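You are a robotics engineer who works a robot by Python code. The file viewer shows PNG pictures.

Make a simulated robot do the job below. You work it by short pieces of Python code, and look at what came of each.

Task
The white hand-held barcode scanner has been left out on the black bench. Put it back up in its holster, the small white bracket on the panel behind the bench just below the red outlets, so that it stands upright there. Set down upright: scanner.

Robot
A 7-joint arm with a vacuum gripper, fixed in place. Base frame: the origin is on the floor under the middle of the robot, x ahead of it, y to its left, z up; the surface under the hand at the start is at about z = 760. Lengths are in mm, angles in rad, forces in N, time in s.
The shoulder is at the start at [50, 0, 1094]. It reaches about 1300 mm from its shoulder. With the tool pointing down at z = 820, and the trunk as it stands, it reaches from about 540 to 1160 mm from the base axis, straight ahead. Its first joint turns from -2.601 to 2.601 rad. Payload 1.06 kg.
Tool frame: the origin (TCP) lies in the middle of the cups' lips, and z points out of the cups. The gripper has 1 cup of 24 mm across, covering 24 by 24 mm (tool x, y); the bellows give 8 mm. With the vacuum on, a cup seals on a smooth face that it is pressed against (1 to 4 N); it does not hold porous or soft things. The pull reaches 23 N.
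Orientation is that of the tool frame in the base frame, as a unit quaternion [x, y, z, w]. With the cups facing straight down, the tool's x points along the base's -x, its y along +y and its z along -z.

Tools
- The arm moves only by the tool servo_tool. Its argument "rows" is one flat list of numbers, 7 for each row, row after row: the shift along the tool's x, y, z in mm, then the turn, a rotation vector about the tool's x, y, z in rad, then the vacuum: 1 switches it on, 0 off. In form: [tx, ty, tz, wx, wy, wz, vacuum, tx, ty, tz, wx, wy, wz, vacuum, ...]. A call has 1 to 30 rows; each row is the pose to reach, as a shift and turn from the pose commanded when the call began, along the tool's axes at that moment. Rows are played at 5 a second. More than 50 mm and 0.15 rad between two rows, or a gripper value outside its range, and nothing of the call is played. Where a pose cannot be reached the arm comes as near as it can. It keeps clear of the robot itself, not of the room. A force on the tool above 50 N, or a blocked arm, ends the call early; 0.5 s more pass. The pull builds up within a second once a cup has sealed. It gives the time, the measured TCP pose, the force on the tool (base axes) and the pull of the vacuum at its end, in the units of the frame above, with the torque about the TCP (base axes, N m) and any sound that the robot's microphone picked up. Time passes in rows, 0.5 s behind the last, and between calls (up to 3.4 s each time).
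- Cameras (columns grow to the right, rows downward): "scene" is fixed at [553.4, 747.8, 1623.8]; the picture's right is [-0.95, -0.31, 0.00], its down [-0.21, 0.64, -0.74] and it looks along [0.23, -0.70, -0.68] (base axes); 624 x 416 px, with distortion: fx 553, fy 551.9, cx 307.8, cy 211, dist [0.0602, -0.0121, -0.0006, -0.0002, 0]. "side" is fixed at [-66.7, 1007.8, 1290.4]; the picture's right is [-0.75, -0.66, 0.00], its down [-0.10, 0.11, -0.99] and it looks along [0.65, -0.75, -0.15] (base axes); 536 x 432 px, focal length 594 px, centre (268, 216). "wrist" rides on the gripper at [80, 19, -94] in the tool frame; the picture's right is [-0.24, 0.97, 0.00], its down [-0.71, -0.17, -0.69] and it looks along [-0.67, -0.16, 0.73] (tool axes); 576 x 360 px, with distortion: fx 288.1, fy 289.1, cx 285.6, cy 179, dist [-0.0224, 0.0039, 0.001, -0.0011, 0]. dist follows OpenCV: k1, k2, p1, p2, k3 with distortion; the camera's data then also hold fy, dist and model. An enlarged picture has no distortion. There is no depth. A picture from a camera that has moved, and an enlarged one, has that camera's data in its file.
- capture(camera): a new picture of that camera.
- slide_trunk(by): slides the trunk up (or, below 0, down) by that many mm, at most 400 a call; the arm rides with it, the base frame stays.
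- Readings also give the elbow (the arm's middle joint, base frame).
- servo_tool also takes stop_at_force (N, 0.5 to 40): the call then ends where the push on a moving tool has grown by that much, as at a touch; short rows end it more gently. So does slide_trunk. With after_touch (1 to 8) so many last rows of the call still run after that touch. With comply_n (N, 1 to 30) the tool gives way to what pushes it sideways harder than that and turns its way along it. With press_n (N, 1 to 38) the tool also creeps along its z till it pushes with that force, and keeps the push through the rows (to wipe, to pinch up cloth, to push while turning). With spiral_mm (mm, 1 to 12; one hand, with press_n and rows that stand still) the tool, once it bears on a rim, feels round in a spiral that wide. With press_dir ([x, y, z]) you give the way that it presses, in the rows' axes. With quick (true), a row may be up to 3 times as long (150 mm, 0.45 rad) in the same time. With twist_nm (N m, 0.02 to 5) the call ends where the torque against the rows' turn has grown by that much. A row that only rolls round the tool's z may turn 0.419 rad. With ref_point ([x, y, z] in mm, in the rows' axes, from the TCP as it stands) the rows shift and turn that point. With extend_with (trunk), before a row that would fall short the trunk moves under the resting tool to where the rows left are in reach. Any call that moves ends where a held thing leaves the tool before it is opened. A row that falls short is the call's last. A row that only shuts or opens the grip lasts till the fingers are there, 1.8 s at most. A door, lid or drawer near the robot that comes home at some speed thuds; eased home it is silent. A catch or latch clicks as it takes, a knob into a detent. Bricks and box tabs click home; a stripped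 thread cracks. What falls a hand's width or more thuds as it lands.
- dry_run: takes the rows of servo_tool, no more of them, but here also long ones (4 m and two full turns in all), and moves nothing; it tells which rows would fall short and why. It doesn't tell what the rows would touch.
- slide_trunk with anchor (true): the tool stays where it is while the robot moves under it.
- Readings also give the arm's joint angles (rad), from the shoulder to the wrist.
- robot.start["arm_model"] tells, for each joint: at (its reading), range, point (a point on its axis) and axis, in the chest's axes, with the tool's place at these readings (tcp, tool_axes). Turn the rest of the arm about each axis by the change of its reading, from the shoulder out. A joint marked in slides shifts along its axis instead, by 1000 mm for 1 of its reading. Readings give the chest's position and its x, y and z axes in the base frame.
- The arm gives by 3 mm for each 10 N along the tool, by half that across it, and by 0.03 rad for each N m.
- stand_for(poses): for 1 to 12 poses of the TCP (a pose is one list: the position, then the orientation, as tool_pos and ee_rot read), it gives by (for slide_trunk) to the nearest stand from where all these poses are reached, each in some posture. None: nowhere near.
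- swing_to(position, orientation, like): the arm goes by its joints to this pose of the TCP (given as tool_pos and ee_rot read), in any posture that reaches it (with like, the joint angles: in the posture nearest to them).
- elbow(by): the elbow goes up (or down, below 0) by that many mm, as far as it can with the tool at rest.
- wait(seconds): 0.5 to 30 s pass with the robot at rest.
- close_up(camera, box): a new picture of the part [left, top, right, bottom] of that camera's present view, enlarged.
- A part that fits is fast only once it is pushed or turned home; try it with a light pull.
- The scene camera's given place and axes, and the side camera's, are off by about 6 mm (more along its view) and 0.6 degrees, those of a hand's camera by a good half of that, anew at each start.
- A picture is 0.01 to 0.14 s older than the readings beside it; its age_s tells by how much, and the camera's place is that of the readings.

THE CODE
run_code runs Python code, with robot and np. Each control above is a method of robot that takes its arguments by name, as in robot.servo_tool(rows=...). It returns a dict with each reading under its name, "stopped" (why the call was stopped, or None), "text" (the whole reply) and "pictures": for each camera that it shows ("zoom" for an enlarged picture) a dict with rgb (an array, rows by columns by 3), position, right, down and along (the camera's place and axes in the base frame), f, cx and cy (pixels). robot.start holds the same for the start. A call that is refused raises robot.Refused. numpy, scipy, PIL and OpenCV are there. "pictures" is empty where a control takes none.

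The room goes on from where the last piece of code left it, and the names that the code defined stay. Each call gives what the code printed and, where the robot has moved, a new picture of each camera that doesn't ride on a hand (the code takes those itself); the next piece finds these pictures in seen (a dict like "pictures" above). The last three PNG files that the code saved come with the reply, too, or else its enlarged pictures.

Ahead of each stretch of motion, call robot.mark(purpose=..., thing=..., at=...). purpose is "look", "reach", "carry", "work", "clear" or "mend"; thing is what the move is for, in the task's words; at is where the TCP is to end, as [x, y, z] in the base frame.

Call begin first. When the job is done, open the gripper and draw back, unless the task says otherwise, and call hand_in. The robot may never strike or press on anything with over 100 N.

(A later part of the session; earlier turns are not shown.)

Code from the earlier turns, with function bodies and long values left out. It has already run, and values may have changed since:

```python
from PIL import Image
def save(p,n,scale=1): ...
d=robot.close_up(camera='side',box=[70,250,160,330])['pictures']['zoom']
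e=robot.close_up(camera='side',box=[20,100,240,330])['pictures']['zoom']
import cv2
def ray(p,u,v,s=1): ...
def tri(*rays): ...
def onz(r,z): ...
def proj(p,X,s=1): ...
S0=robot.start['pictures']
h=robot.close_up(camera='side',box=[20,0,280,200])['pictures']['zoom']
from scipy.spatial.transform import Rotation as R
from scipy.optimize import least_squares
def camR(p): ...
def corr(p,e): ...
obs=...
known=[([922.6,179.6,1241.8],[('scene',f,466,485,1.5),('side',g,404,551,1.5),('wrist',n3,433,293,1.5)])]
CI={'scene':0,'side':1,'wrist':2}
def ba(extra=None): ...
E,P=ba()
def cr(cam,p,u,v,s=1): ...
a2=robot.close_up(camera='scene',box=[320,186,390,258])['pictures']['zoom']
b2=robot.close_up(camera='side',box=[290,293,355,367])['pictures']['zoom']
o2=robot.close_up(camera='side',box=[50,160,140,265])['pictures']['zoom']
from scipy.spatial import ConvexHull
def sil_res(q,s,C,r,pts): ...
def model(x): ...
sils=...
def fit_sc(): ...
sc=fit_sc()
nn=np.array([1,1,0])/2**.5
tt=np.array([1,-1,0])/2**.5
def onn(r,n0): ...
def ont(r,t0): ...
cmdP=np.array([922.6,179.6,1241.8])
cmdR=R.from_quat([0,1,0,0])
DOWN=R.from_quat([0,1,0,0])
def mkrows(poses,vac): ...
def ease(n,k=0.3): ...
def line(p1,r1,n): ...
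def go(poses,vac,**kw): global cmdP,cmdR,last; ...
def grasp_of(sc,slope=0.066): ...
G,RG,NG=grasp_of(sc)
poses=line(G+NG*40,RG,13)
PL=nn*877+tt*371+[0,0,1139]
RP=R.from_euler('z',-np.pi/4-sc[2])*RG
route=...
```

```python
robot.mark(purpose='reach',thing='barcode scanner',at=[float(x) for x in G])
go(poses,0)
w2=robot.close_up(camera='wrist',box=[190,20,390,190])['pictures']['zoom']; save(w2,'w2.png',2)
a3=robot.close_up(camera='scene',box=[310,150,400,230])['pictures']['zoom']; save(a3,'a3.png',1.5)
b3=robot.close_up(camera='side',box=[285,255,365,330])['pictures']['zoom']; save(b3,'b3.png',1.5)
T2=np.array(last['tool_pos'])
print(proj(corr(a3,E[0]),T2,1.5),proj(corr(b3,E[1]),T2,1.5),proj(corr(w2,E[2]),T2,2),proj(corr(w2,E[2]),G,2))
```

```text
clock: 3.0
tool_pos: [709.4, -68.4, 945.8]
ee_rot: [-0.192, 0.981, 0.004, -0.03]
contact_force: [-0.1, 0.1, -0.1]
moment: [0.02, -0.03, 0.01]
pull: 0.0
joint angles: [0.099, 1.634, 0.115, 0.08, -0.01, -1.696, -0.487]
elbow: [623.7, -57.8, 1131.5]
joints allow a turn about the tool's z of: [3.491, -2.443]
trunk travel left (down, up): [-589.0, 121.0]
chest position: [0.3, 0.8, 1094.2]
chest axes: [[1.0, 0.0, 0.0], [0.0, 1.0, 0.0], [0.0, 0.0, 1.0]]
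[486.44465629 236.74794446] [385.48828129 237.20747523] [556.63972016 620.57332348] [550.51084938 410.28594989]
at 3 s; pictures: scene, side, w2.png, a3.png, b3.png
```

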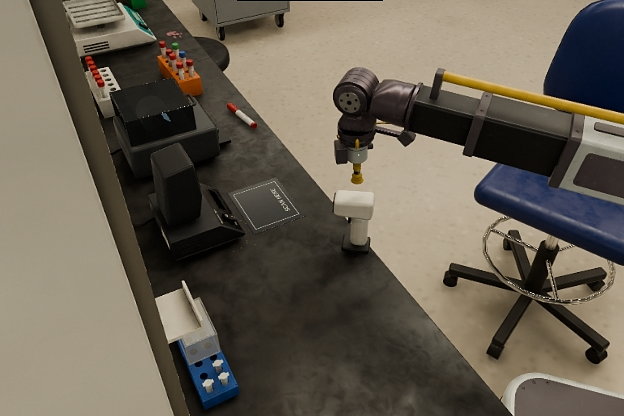

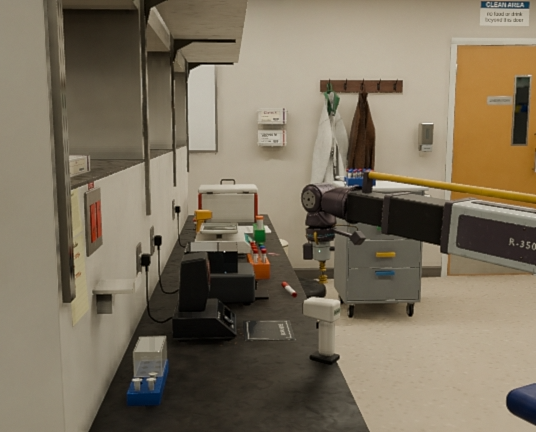

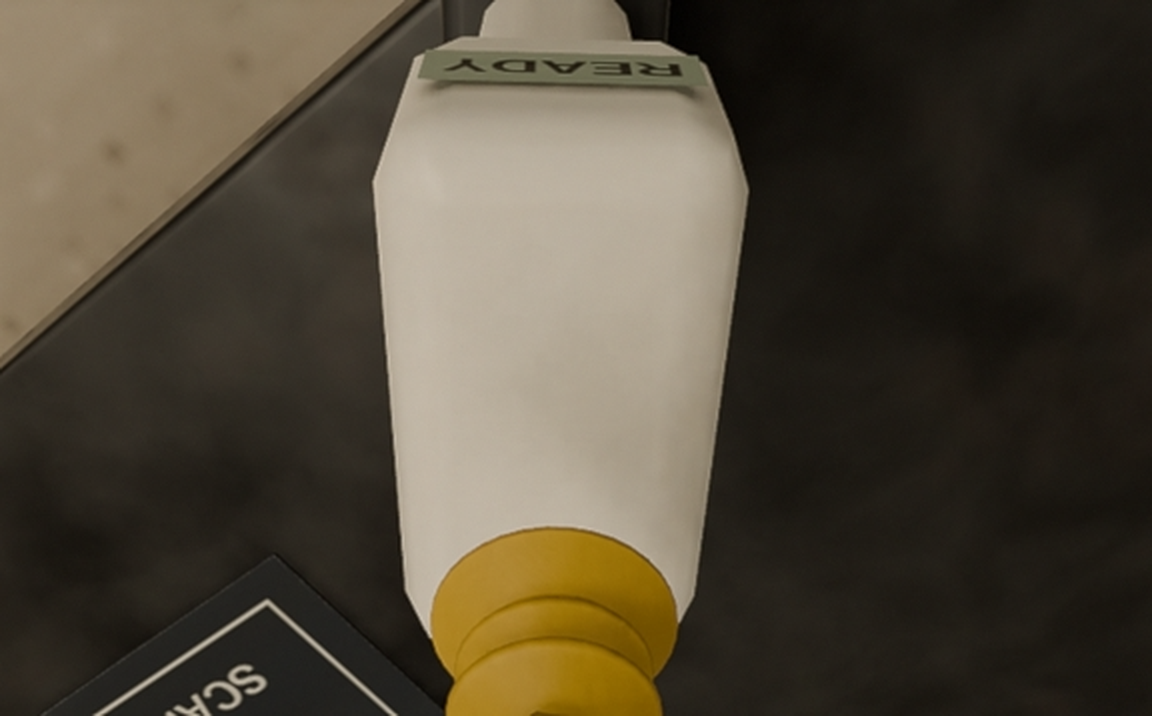

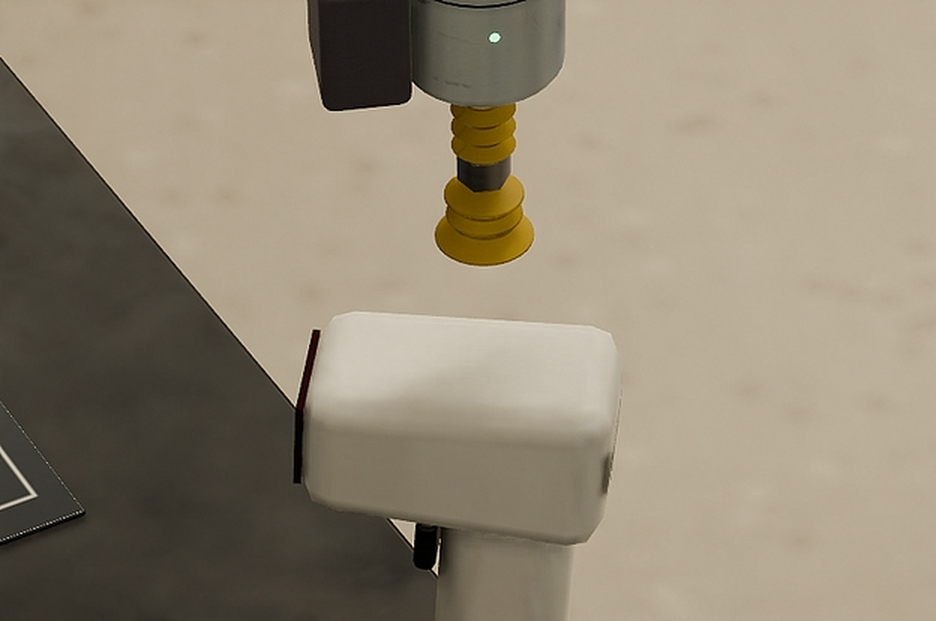

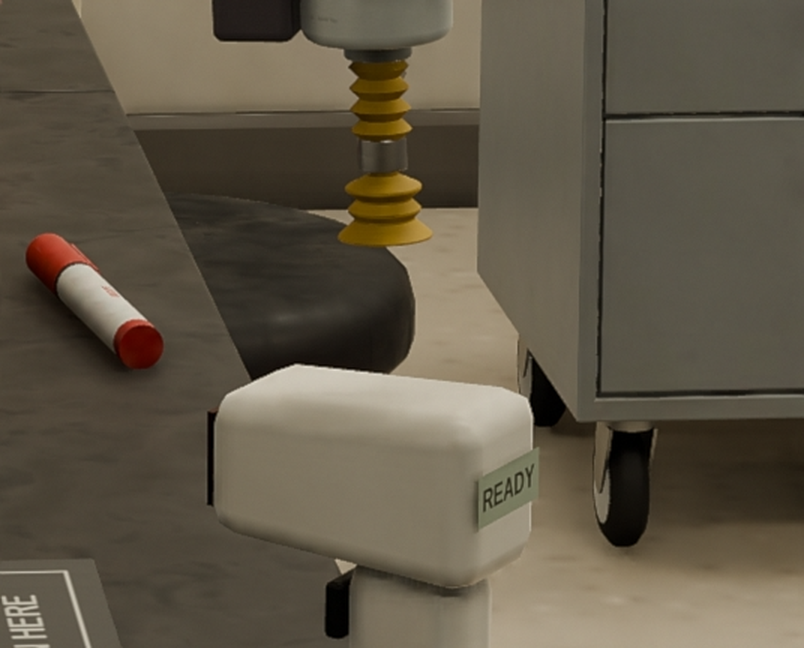

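```python
known.append((T2,[('scene',a3,484.5,235,1.5),('side',b3,385,235,1.5),('wrist',w2,554,624,2)]))
obs['matD'].append(('wrist',w2,268,603,2))
E,P=ba()
sils.append(('wrist',w2,2,[(373,183),(388,390),(405,590),(748,190),(722,390),(695,594),(560,40),(394,120),(727,125)],[]))
sc=fit_sc()
G,RG2,NG=grasp_of(sc); print(G,NG,cmdP,proj(corr(w2,E[2]),G,2))
```

```text
cost 10.757107227502534 117 max 1.6950538192237514
[[ -0.058    0.1292 -10.1703  -0.0016   0.0051   0.0079]
 [ -0.6388  -1.0303   4.327    0.005   -0.002   -0.0021]
 [  0.323    0.5374   0.1241  -0.0009   0.0033  -0.0015]]
matA [ 944.5 -223.1  763.8] [0.8 1.  0.6]
matB [1021.3 -146.1  763.7] [0.9 1.  0.7]
matC [927.2 -52.2 763.8] [0.7 0.8 0.6]
matD [ 850.9 -129.2  763.9] [0.6 0.5 0.6]
capR1 [1316.4 -548.5  865.9] [2.4 3.2 1.5]
capR2 [1337.4 -527.4  865.3] [2.5 3.2 1.5]
capB [1360.5 -589.6  865.5] [2.7 3.6 1.6]
capG [1403.4 -629.6  865.3] [3.4 4.4 1.8]
rackT [1293.1 -553.7  815.9] [2.3 3.1 1.5]
rackB [1293.8 -553.7  761.9] [2.1 2.7 1.2]
lipF [ 882.1  309.  1010.7] [0.8 0.8 0.7]
lipN [ 826.4  364.4 1010.5] [0.8 0.8 0.7]
lipNB [826.9 364.4 989.1] [0.9 0.8 0.8]
shelfN [828.6 366.1 996.4] [0.9 0.8 0.8]
winT [751.3 -48.6 893.4] [0.8 1.3 0.9]
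winB [750.7 -47.3 868.5] [0.8 1.3 1. ]
{'cx': 711.696, 'cy': -67.773, 'yaw': 0.13, 'L': 78.433, 'Wb': 45.776, 'Wf': 44.014, 'ztb': 905.406, 'ztf': 901.932, 'zbb': 859.126, 'zbf': 862.648, 'r': 7.96, 'fo': -10.028, 'FL': 59.303, 'FW': 45.786, 'fz0': 762.872, 'fz1': 775.551, 'fr': 4.409} 0.45281936310438364
[706.73843391 -68.41939831 903.99929524] [0.06539835 0.00852849 0.99782279] [709.91885876 -68.88998808 944.22918694] [555.89882105 408.68264153]
at 3 s; pictures: none, as the robot has not moved
```

```python
ds=[30,20,10,5,2.5,0,-2,-4,-6,-7.5]
poses=[(G+NG*x,RG) for x in ds]
go(poses,[0,0]+[1]*8,stop_at_force=2.5)
b4=robot.close_up(camera='side',box=[275,265,375,370])['pictures']['zoom']; save(b4,'b4.png',1.5)
```

```text
clock: 5.7
tool_pos: [705.5, -67.5, 903.1]
ee_rot: [-0.191, 0.981, 0.004, -0.032]
contact_force: [0.3, -0.4, 0.0]
moment: [-0.03, -0.01, 0.0]
pull: 22.2
joint angles: [0.099, 1.574, 0.113, 0.077, -0.012, -1.635, -0.485]
elbow: [620.9, -55.3, 1096.9]
joints allow a turn about the tool's z of: [3.491, -2.443]
trunk travel left (down, up): [-589.0, 121.0]
chest position: [0.3, 0.9, 1094.1]
chest axes: [[1.0, 0.0, 0.0], [0.0, 1.0, -0.0001], [0.0, 0.0001, 1.0]]
stopped in row 8: the force on the tool changed by as much as was asked; the commanded pose now lies on the row's line, as far along as the tool got
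at 6 s; pictures: scene, side, b4.png
```

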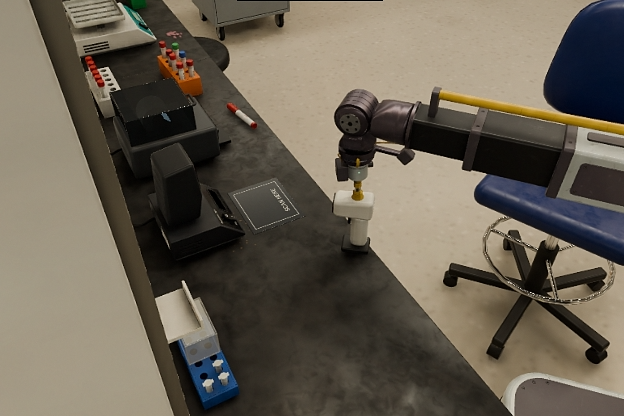

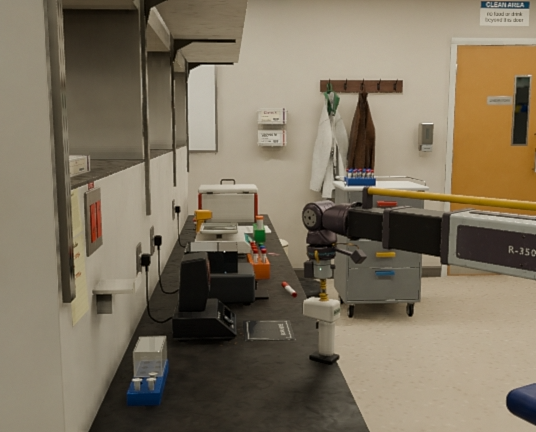

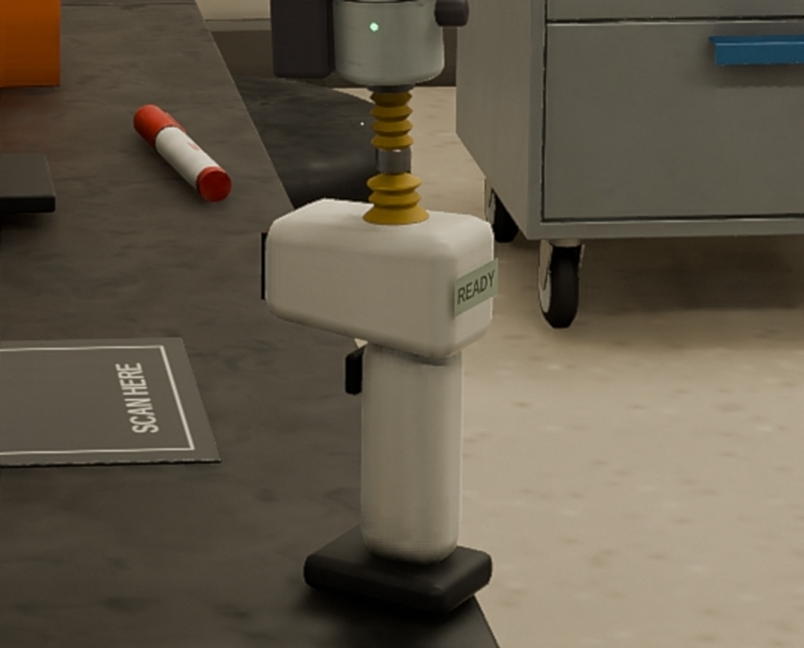

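```python
Tg=np.array(last['tool_pos']); cmdR=RG; cmdP=G+NG*((Tg-G)@NG)
wg=robot.capture(camera='wrist')['pictures']['wrist']
PL=nn*877+tt*371+[0,0,996.4+(903.1-762)]; dy=-np.pi/4-sc[2]; RP=R.from_euler('z',dy)*RG
def bez(ctrl,n,k=0.3):
    from math import comb
    ctrl=np.array(ctrl,float); m=len(ctrl)-1; t=np.linspace(0,1,500)[:,None]
    B=sum(comb(m,i)*(1-t)**(m-i)*t**i*ctrl[i] for i in range(m+1))
    s=np.r_[0,np.cumsum(np.linalg.norm(np.diff(B,axis=0),axis=1))]; e_=ease(n,k)
    return np.array([np.interp(e_*s[-1],s,B[:,j]) for j in range(3)]).T,e_
PRE=PL-nn*75+[0,0,45]
pts,e_=bez([cmdP,cmdP+[0,0,190],PRE-nn*140+tt*40,PRE],23)
sm=lambda x:(lambda y:y*y*(3-2*y))(np.clip(x,0,1))
poses=[(p_,R.from_euler('z',dy*sm((s-0.06)/0.9))*RG) for p_,s in zip(pts,e_)]
print(np.linalg.norm(np.diff(np.r_[[cmdP],pts],axis=0),axis=1).round())
dr=robot.dry_run(rows=mkrows(poses,1))['text']; print(dr)
if 'every row is in reach' in dr:
    robot.mark(purpose='carry',thing='barcode scanner',at=[float(x) for x in PL])
    go(poses,1)
    T3=np.array(last['tool_pos'])
    def box(cam,X,hw,hh):
        u,v=proj(corr(S0[cam],E[CI[cam]]),X); return [int(u-hw),int(v-hh),int(u+hw),int(v+hh)]
    a5=robot.close_up(camera='scene',box=box('scene',T3-[0,0,80],75,75))['pictures']['zoom']; save(a5,'a5.png',2)
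    b5=robot.close_up(camera='side',box=box('side',T3-[0,0,75]+nn*30,70,70))['pictures']['zoom']; save(b5,'b5.png',2)
    w5=robot.capture(camera='wrist')['pictures']['wrist']; Image.fromarray(np.vstack([wg['rgb'],w5['rgb']])).resize((864,1080)).save('w5.png')
```

```text
[ 3. 10. 16. 21. 25. 28. 29. 29. 29. 29. 29. 29. 29. 29. 29. 29. 29. 28.
 25. 21. 16. 10.  3.]
every row is in reach
clock: 10.6
tool_pos: [827.9, 307.0, 1182.4]
ee_rot: [0.261, 0.965, 0.016, -0.03]
contact_force: [0.4, 0.3, -1.6]
moment: [0.04, 0.01, -0.02]
pull: 23.2
joint angles: [-0.36, 1.894, 0.22, 0.188, 0.065, -1.922, 0.913]
elbow: [747.5, 263.8, 1344.2]
joints allow a turn about the tool's z of: [2.094, -3.84]
trunk travel left (down, up): [-589.0, 121.0]
chest position: [0.4, 0.9, 1094.2]
chest axes: [[1.0, 0.0, -0.0001], [0.0, 1.0, -0.0001], [0.0001, 0.0001, 1.0]]
at 11 s; pictures: scene, side, a5.png, b5.png, w5.png
```

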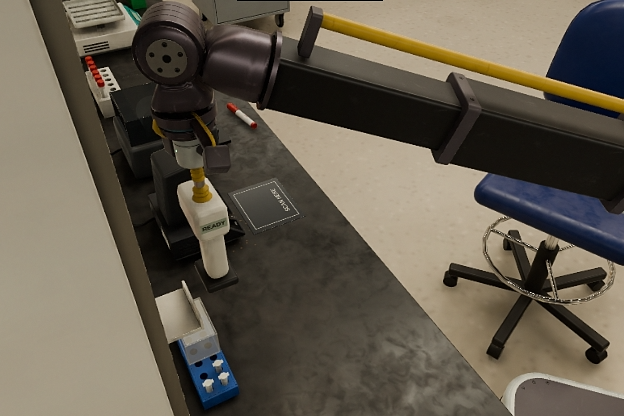

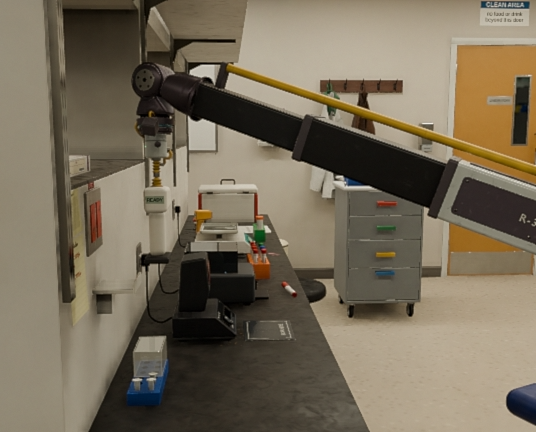

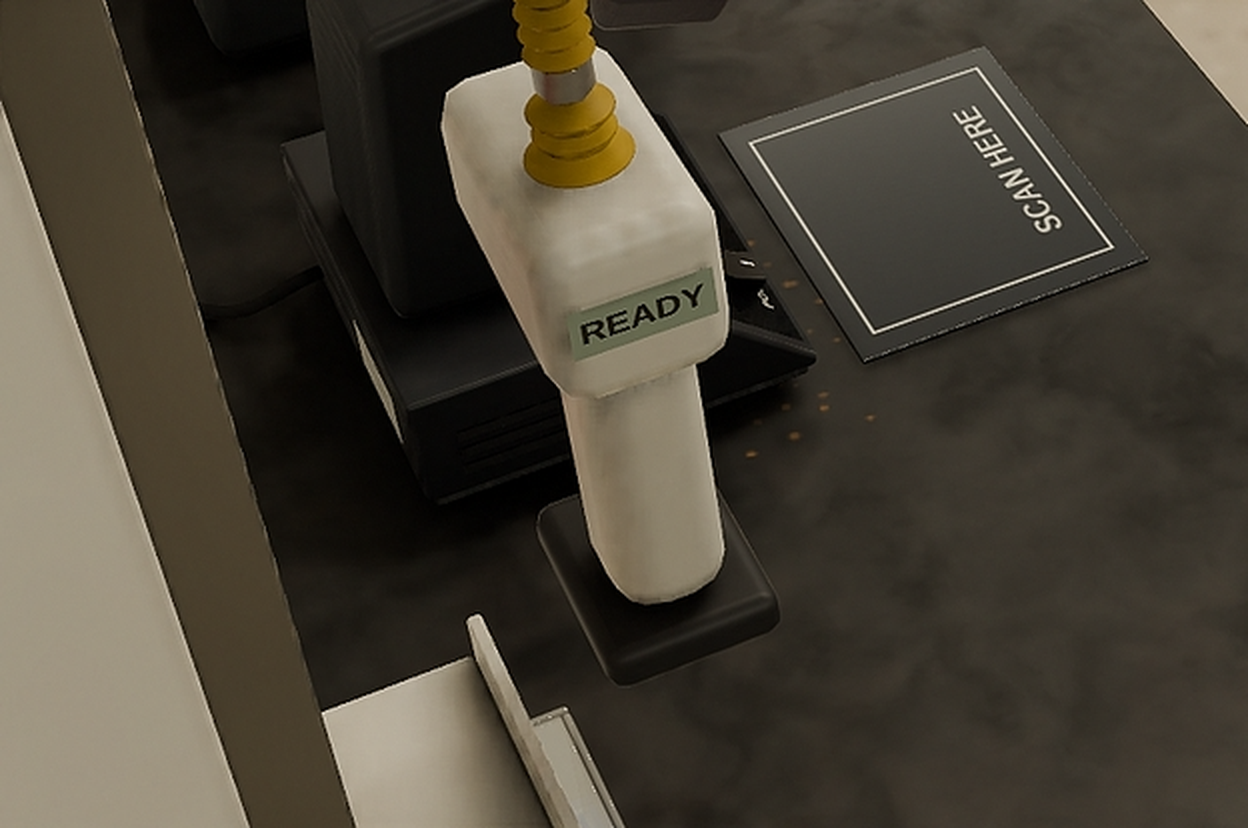

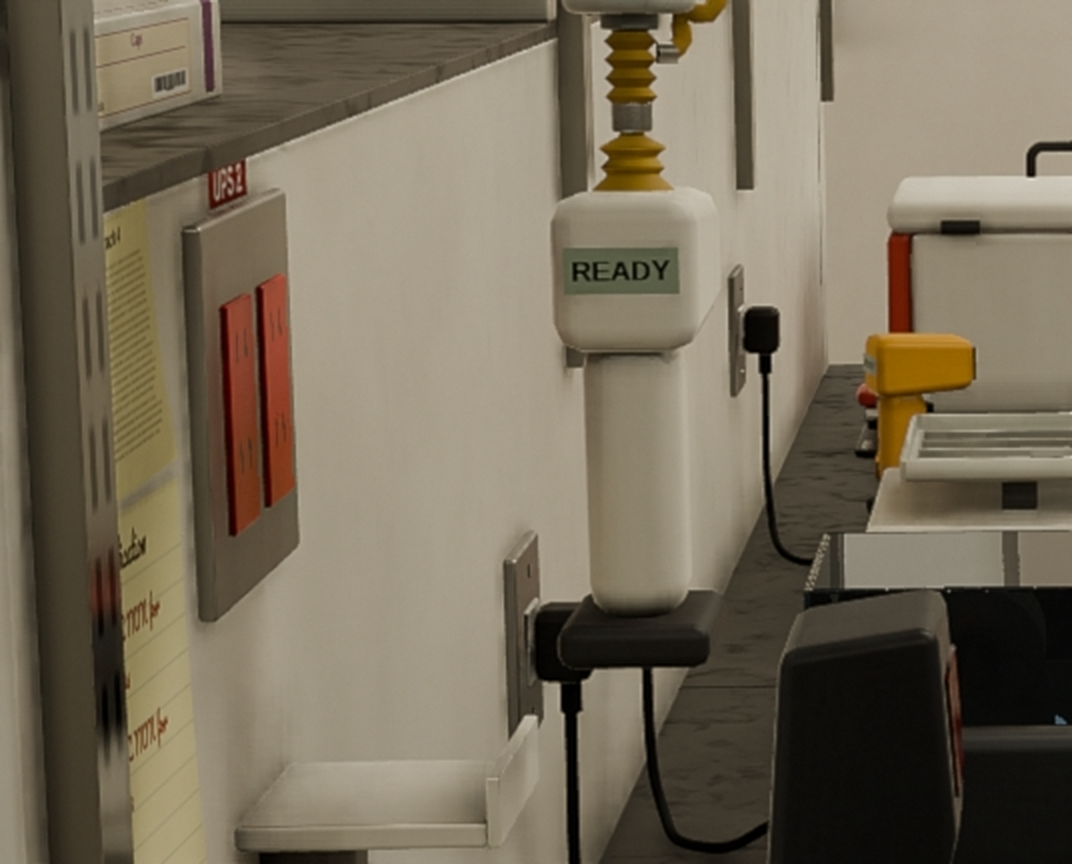

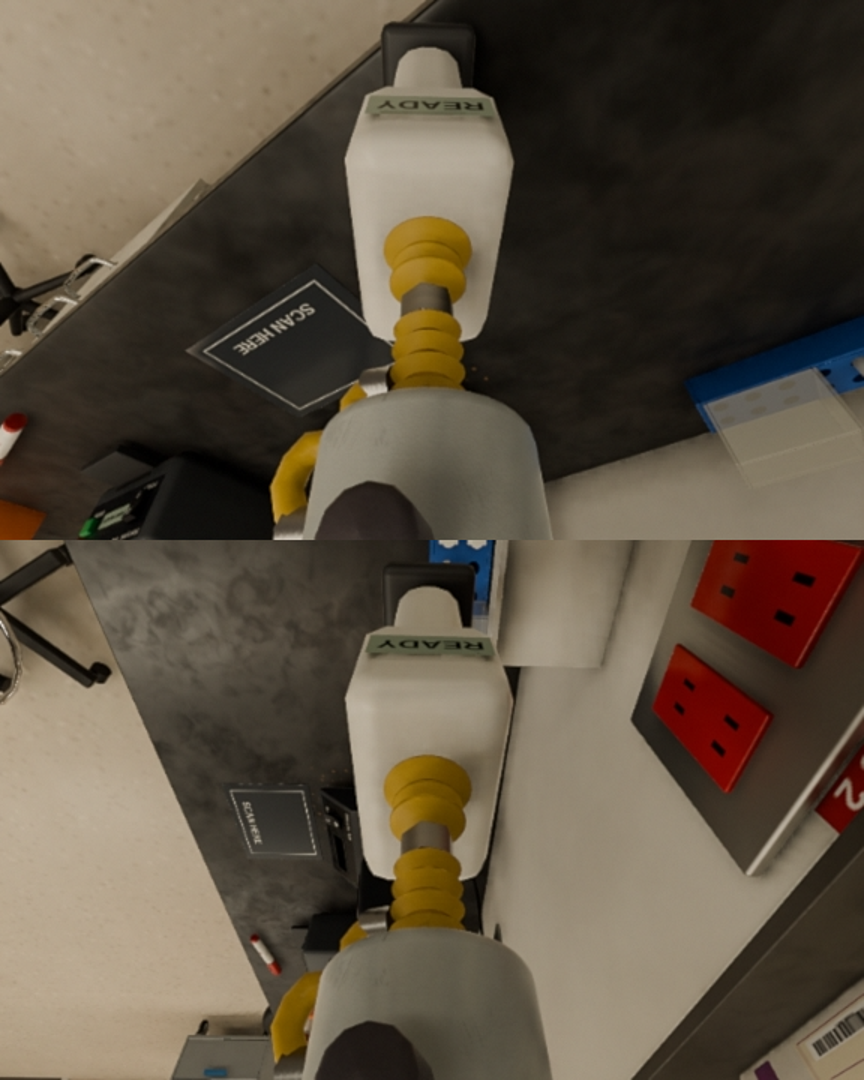

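```python
nt=lambda X:np.array([X@nn,X@tt,X[2]]).round(1)
print('shelf far wall corner',nt(tri(cr('wrist',w5,601,127,1.5),cr('side',d,288,240,1.5))[0]))
print('plate far top',nt(tri(cr('wrist',w5,750,333,1.5),cr('side',o2,579,221,2))[0]),'far bottom',nt(tri(cr('wrist',w5,632,178,1.5),cr('side',o2,599,694,2))[0]))
print('red far top',nt(tri(cr('wrist',w5,726,250,1.5),cr('side',o2,578,334,2))[0]),'far bottom',nt(tri(cr('wrist',w5,653,166,1.5),cr('side',o2,590,615,2))[0]))
print('cup',nt(tri(cr('scene',a5,580,153,2),cr('side',b5,634,189,2))[0]),nt(T3))
print('foot back bottom corners',nt(tri(cr('scene',a5,620,685,2),cr('side',b5,561,665,2))[0]),nt(tri(cr('scene',a5,778,624,2),cr('side',b5,705,663,2))[0]))
```

```text
shelf far wall corner [918.9 402.4 997.1]
plate far top [ 914.   403.9 1180.8] far bottom [ 913.7  403.5 1067.8]
red far top [ 911.3  386.8 1155.9] far bottom [ 910.7  385.7 1089.8]
cup [ 801.2  370.7 1183.4] [ 802.5  368.3 1182.4]
foot back bottom corners [ 822.2  339.3 1042.5] [ 779.8  339.8 1042.2]
at 11 s; pictures: none, as the robot has not moved
```

```python
PL=nn*878.5+tt*371+[0,0,1137.5]
robot.mark(purpose='carry',thing='barcode scanner',at=[float(x) for x in PL])
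pts,_=bez([cmdP,PL+[0,0,45],PL+[0,0,45],PL+[0,0,8]],9)
r_=go([(p_,RP) for p_ in pts],1)
if not r_['stopped'] and r_['pull']>15 and np.linalg.norm(r_['contact_force'][:2])<2:
    go([(PL+[0,0,z],RP) for z in (5,2.5,0.5,-1,-2.5,-4,-5.5,-7)],1,stop_at_force=2.5)
a6=robot.close_up(camera='scene',box=box('scene',PL-[0,0,70],75,75))['pictures']['zoom']; save(a6,'a6.png',1.5)
b6=robot.close_up(camera='side',box=box('side',PL-[0,0,65],60,60))['pictures']['zoom']; save(b6,'b6.png',2)
w6=robot.capture(camera='wrist')['pictures']['wrist']; save(w6,'w6.png',2)
```

```text
clock: 12.9
tool_pos: [884.2, 359.7, 1148.0]
ee_rot: [0.26, 0.965, 0.016, -0.03]
contact_force: [-0.4, -0.6, -2.3]
moment: [0.02, 0.0, 0.0]
pull: 23.2
joint angles: [-0.394, 1.834, 0.248, 0.218, 0.065, -1.861, 0.941]
elbow: [803.8, 315.4, 1314.1]
joints allow a turn about the tool's z of: [1.92, -3.84]
trunk travel left (down, up): [-589.0, 121.0]
chest position: [0.5, 0.9, 1094.2]
chest axes: [[1.0, 0.0, -0.0002], [0.0, 1.0, -0.0001], [0.0002, 0.0001, 1.0]]
clock: 14.4
tool_pos: [881.7, 359.4, 1140.2]
ee_rot: [0.26, 0.965, 0.016, -0.03]
contact_force: [-0.4, -0.3, -1.8]
moment: [-0.01, 0.01, 0.02]
pull: 23.2
joint angles: [-0.394, 1.827, 0.246, 0.216, 0.065, -1.854, 0.941]
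elbow: [800.6, 313.3, 1308.2]
joints allow a turn about the tool's z of: [1.92, -3.84]
trunk travel left (down, up): [-589.0, 121.0]
chest position: [0.5, 0.9, 1094.2]
chest axes: [[1.0, 0.0, -0.0002], [0.0, 1.0, -0.0001], [0.0002, 0.0001, 1.0]]
stopped in row 5: the force on the tool changed by as much as was asked; the commanded pose now lies on the row's line, as far along as the tool got
at 14 s; pictures: scene, side, a6.png, b6.png, w6.png
```

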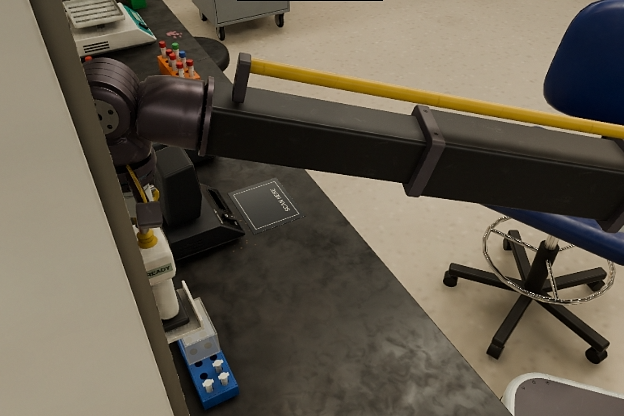

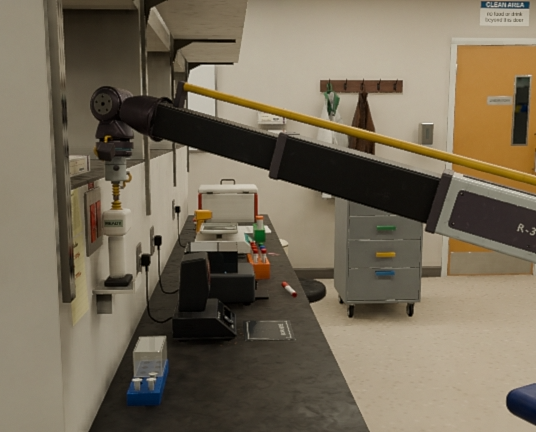

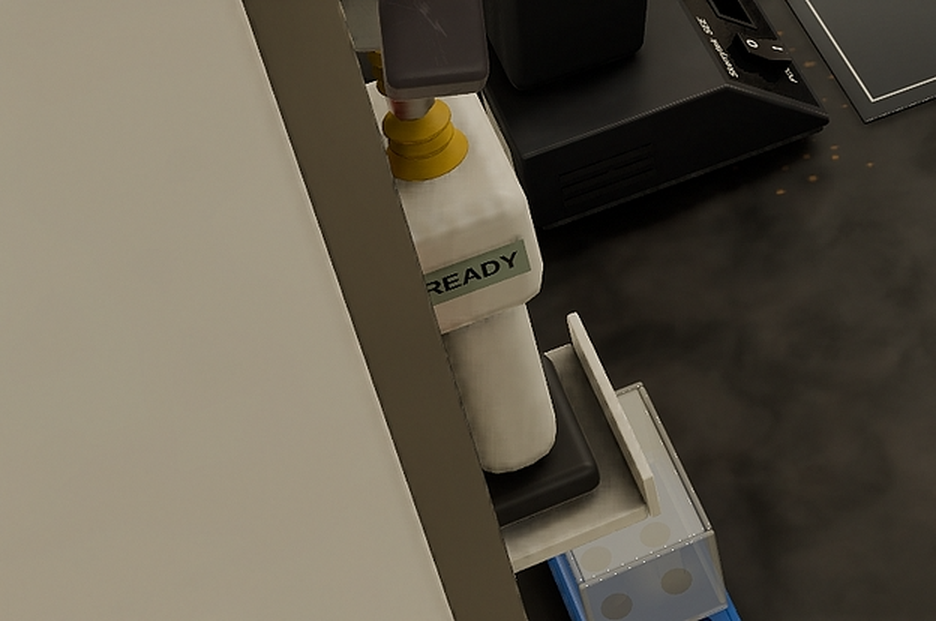

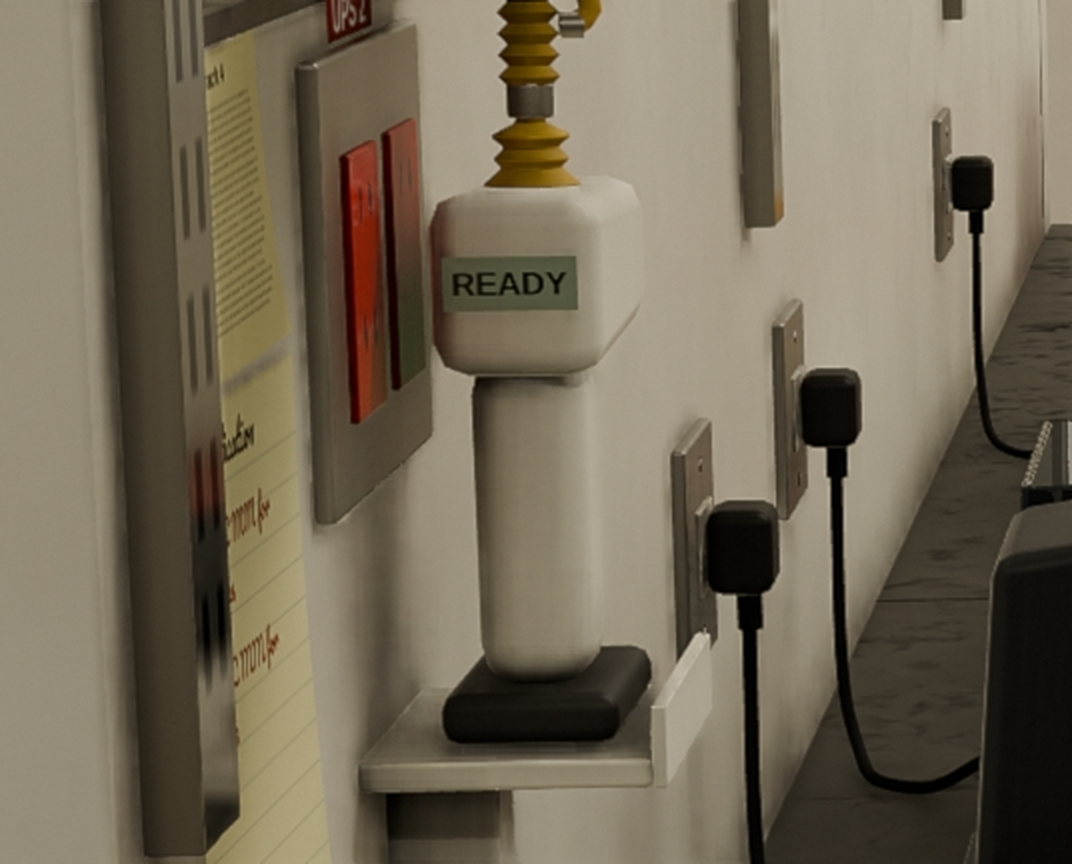

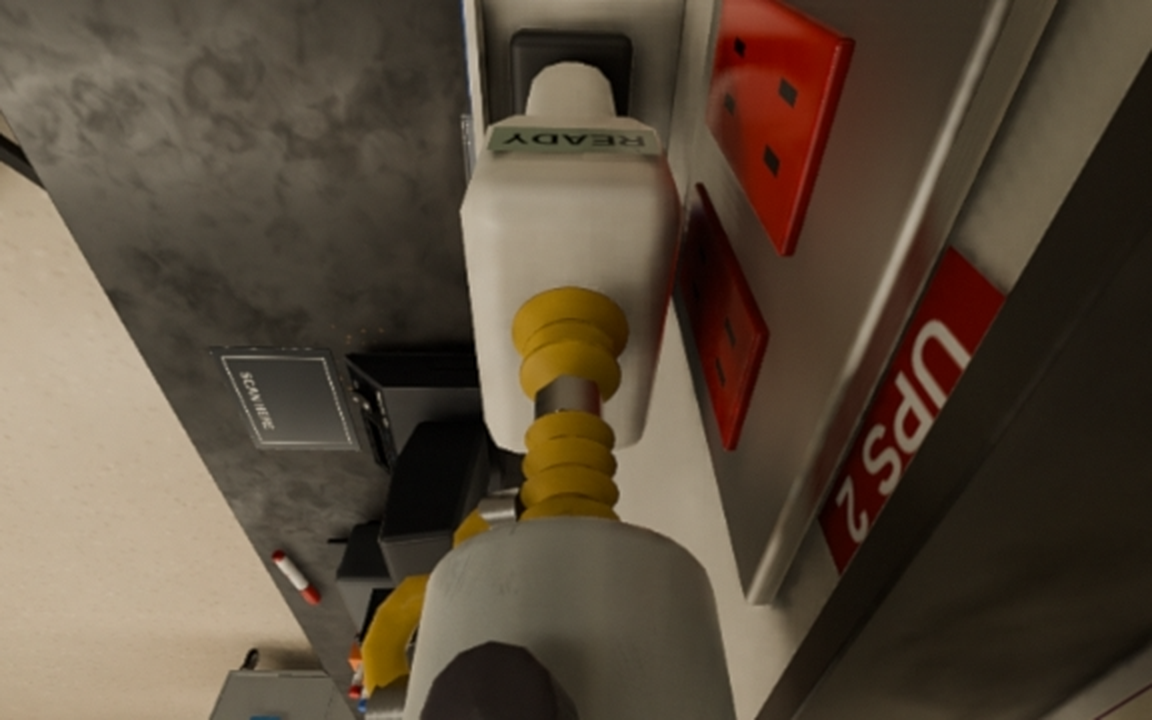

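```python
cmdR=RP
p0=cmdP.copy()
r_=go([(p0-[0,0,z],RP) for z in (1.5,2.5,2.5,2.5)],1)
```

```text
clock: 15.3
tool_pos: [881.4, 359.7, 1139.7]
ee_rot: [0.26, 0.965, 0.016, -0.029]
contact_force: [-1.1, -1.0, 3.0]
mean force: [-0.68, -0.01, 2.91]
moment: [-0.03, -0.02, 0.01]
pull: 22.8
joint angles: [-0.394, 1.826, 0.246, 0.216, 0.065, -1.852, 0.941]
elbow: [804.6, 312.6, 1306.5]
joints allow a turn about the tool's z of: [1.92, -3.84]
trunk travel left (down, up): [-589.0, 121.0]
chest position: [-0.1, 0.8, 1094.3]
chest axes: [[1.0, 0.0001, 0.0004], [-0.0001, 1.0, 0.0001], [-0.0004, -0.0001, 1.0]]
at 15 s; pictures: scene, side
```

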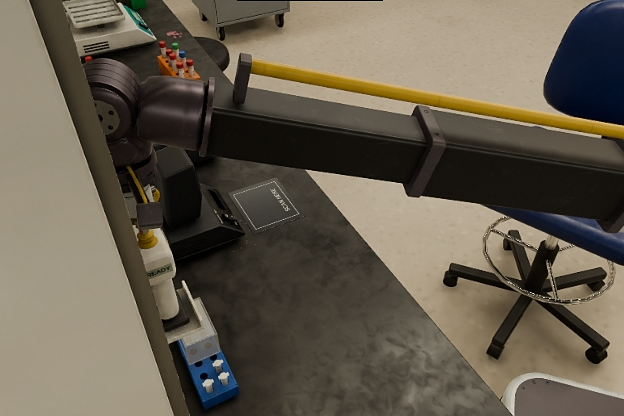

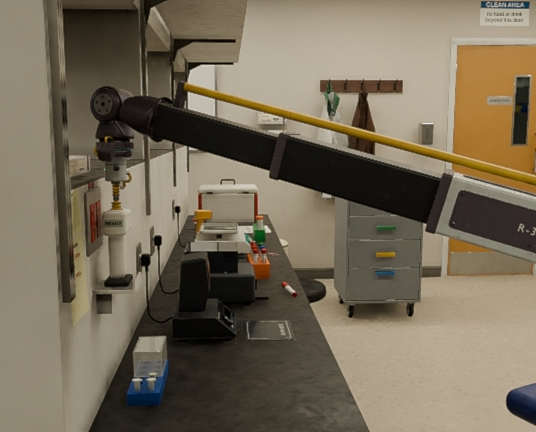

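```python
END=cmdP-nn*150+[0,0,65]
robot.mark(purpose='clear',thing='barcode scanner',at=[float(x) for x in END])
r_=go([(cmdP.copy(),RP)]*2,0)
if r_['pull']<1:
    pts,_=bez([cmdP,cmdP+[0,0,55],cmdP+[0,0,65]-nn*20,END],11)
    go([(p_,RP) for p_ in pts],0)
a7=robot.close_up(camera='scene',box=box('scene',PL-[0,0,70],75,75))['pictures']['zoom']; save(a7,'a7.png',1.5)
b7=robot.close_up(camera='side',box=box('side',PL-[0,0,65],60,60))['pictures']['zoom']; save(b7,'b7.png',2)
w7=robot.capture(camera='wrist')['pictures']['wrist']; save(w7,'w7.png',2)
```

```text
clock: 16.3
tool_pos: [883.7, 359.3, 1138.1]
ee_rot: [0.26, 0.965, 0.016, -0.029]
contact_force: [0.4, 0.1, 1.5]
mean force: [-0.35, -0.13, 1.77]
moment: [0.0, 0.02, 0.02]
pull: 0.0
joint angles: [-0.394, 1.824, 0.246, 0.216, 0.065, -1.85, 0.941]
elbow: [803.9, 313.9, 1304.5]
joints allow a turn about the tool's z of: [1.92, -3.84]
trunk travel left (down, up): [-589.0, 121.0]
chest position: [0.3, 0.9, 1094.2]
chest axes: [[1.0, -0.0001, 0.0], [0.0001, 1.0, -0.0001], [0.0, 0.0001, 1.0]]
clock: 18.9
tool_pos: [778.0, 253.3, 1202.8]
ee_rot: [0.261, 0.965, 0.017, -0.029]
contact_force: [0.6, 0.5, -0.9]
moment: [0.01, 0.02, 0.02]
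pull: 0.1
joint angles: [-0.321, 1.941, 0.192, 0.162, 0.065, -1.97, 0.874]
elbow: [697.2, 218.0, 1358.6]
joints allow a turn about the tool's z of: [2.094, -0.524]
trunk travel left (down, up): [-589.0, 121.0]
chest position: [0.3, 0.9, 1094.2]
chest axes: [[1.0, 0.0, 0.0], [0.0, 1.0, -0.0001], [0.0, 0.0001, 1.0]]
at 19 s; pictures: scene, side, a7.png, b7.png, w7.png
```

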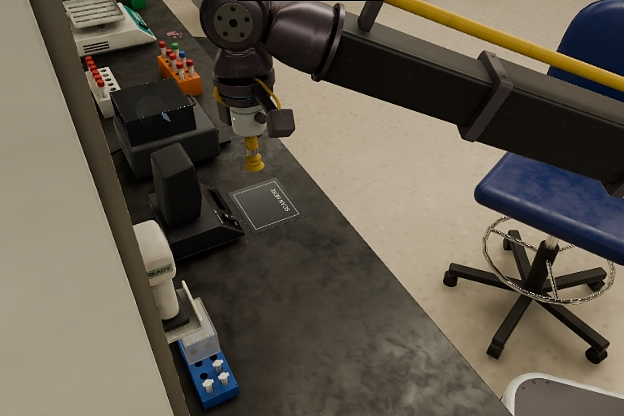

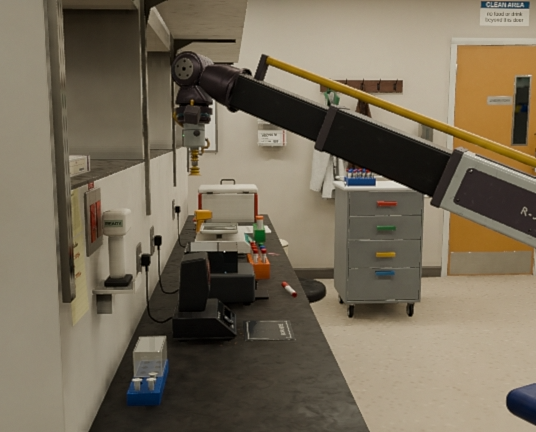

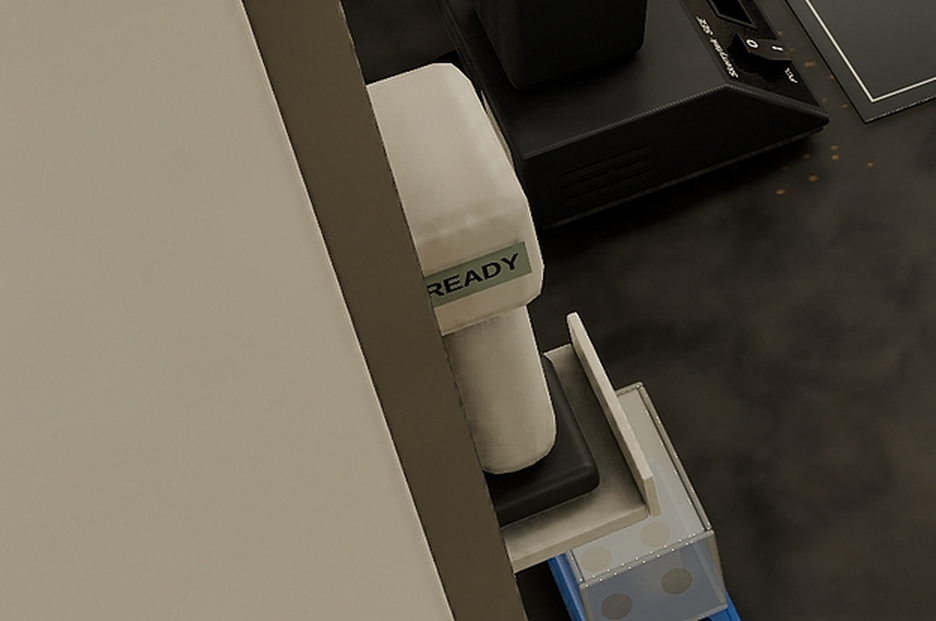

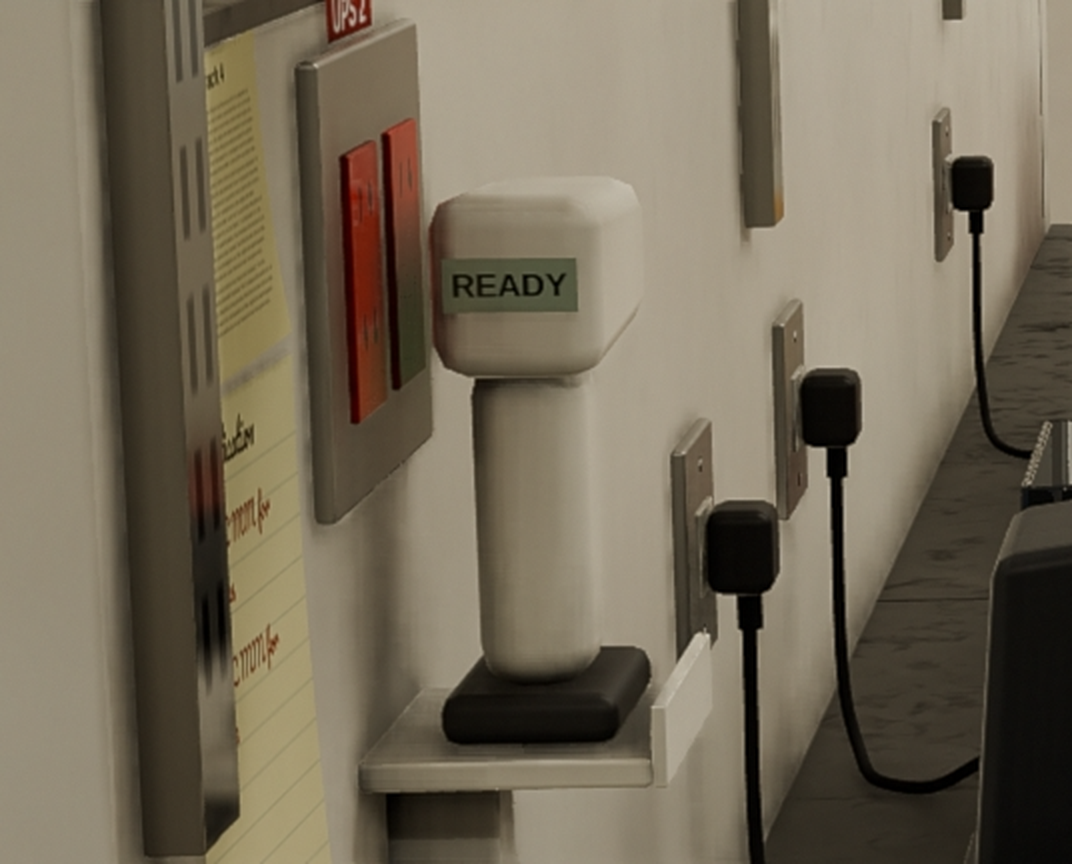

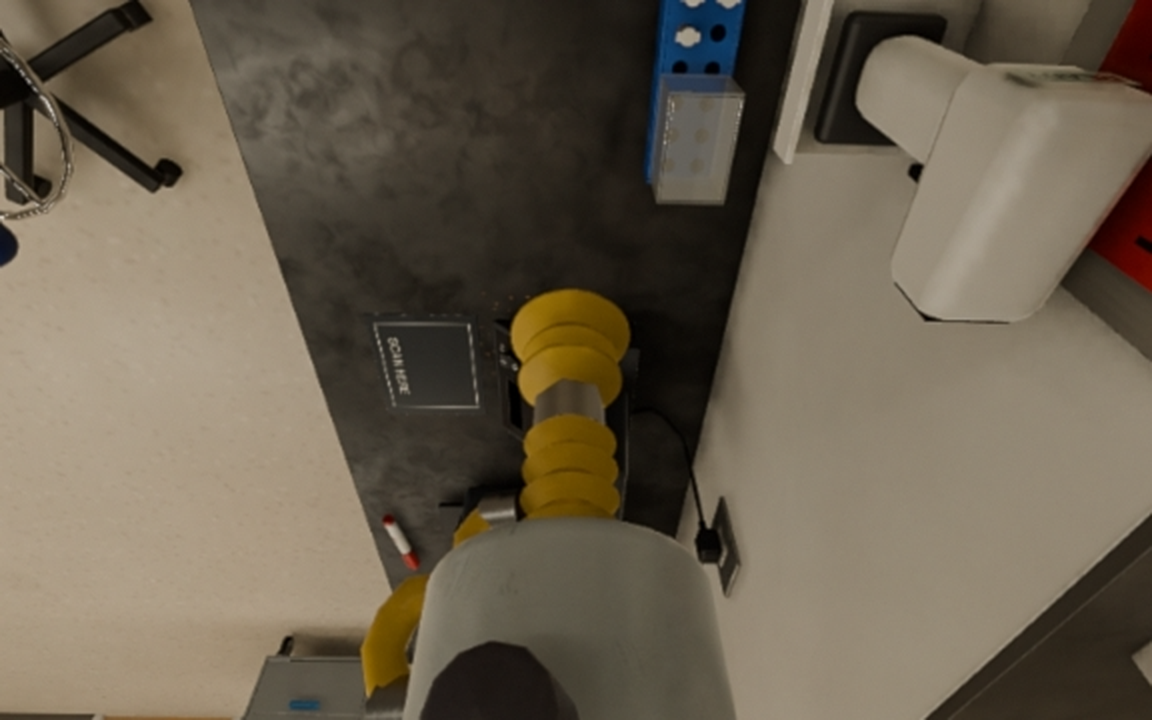

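Request:
hand_in()

```text
Handed in.
```

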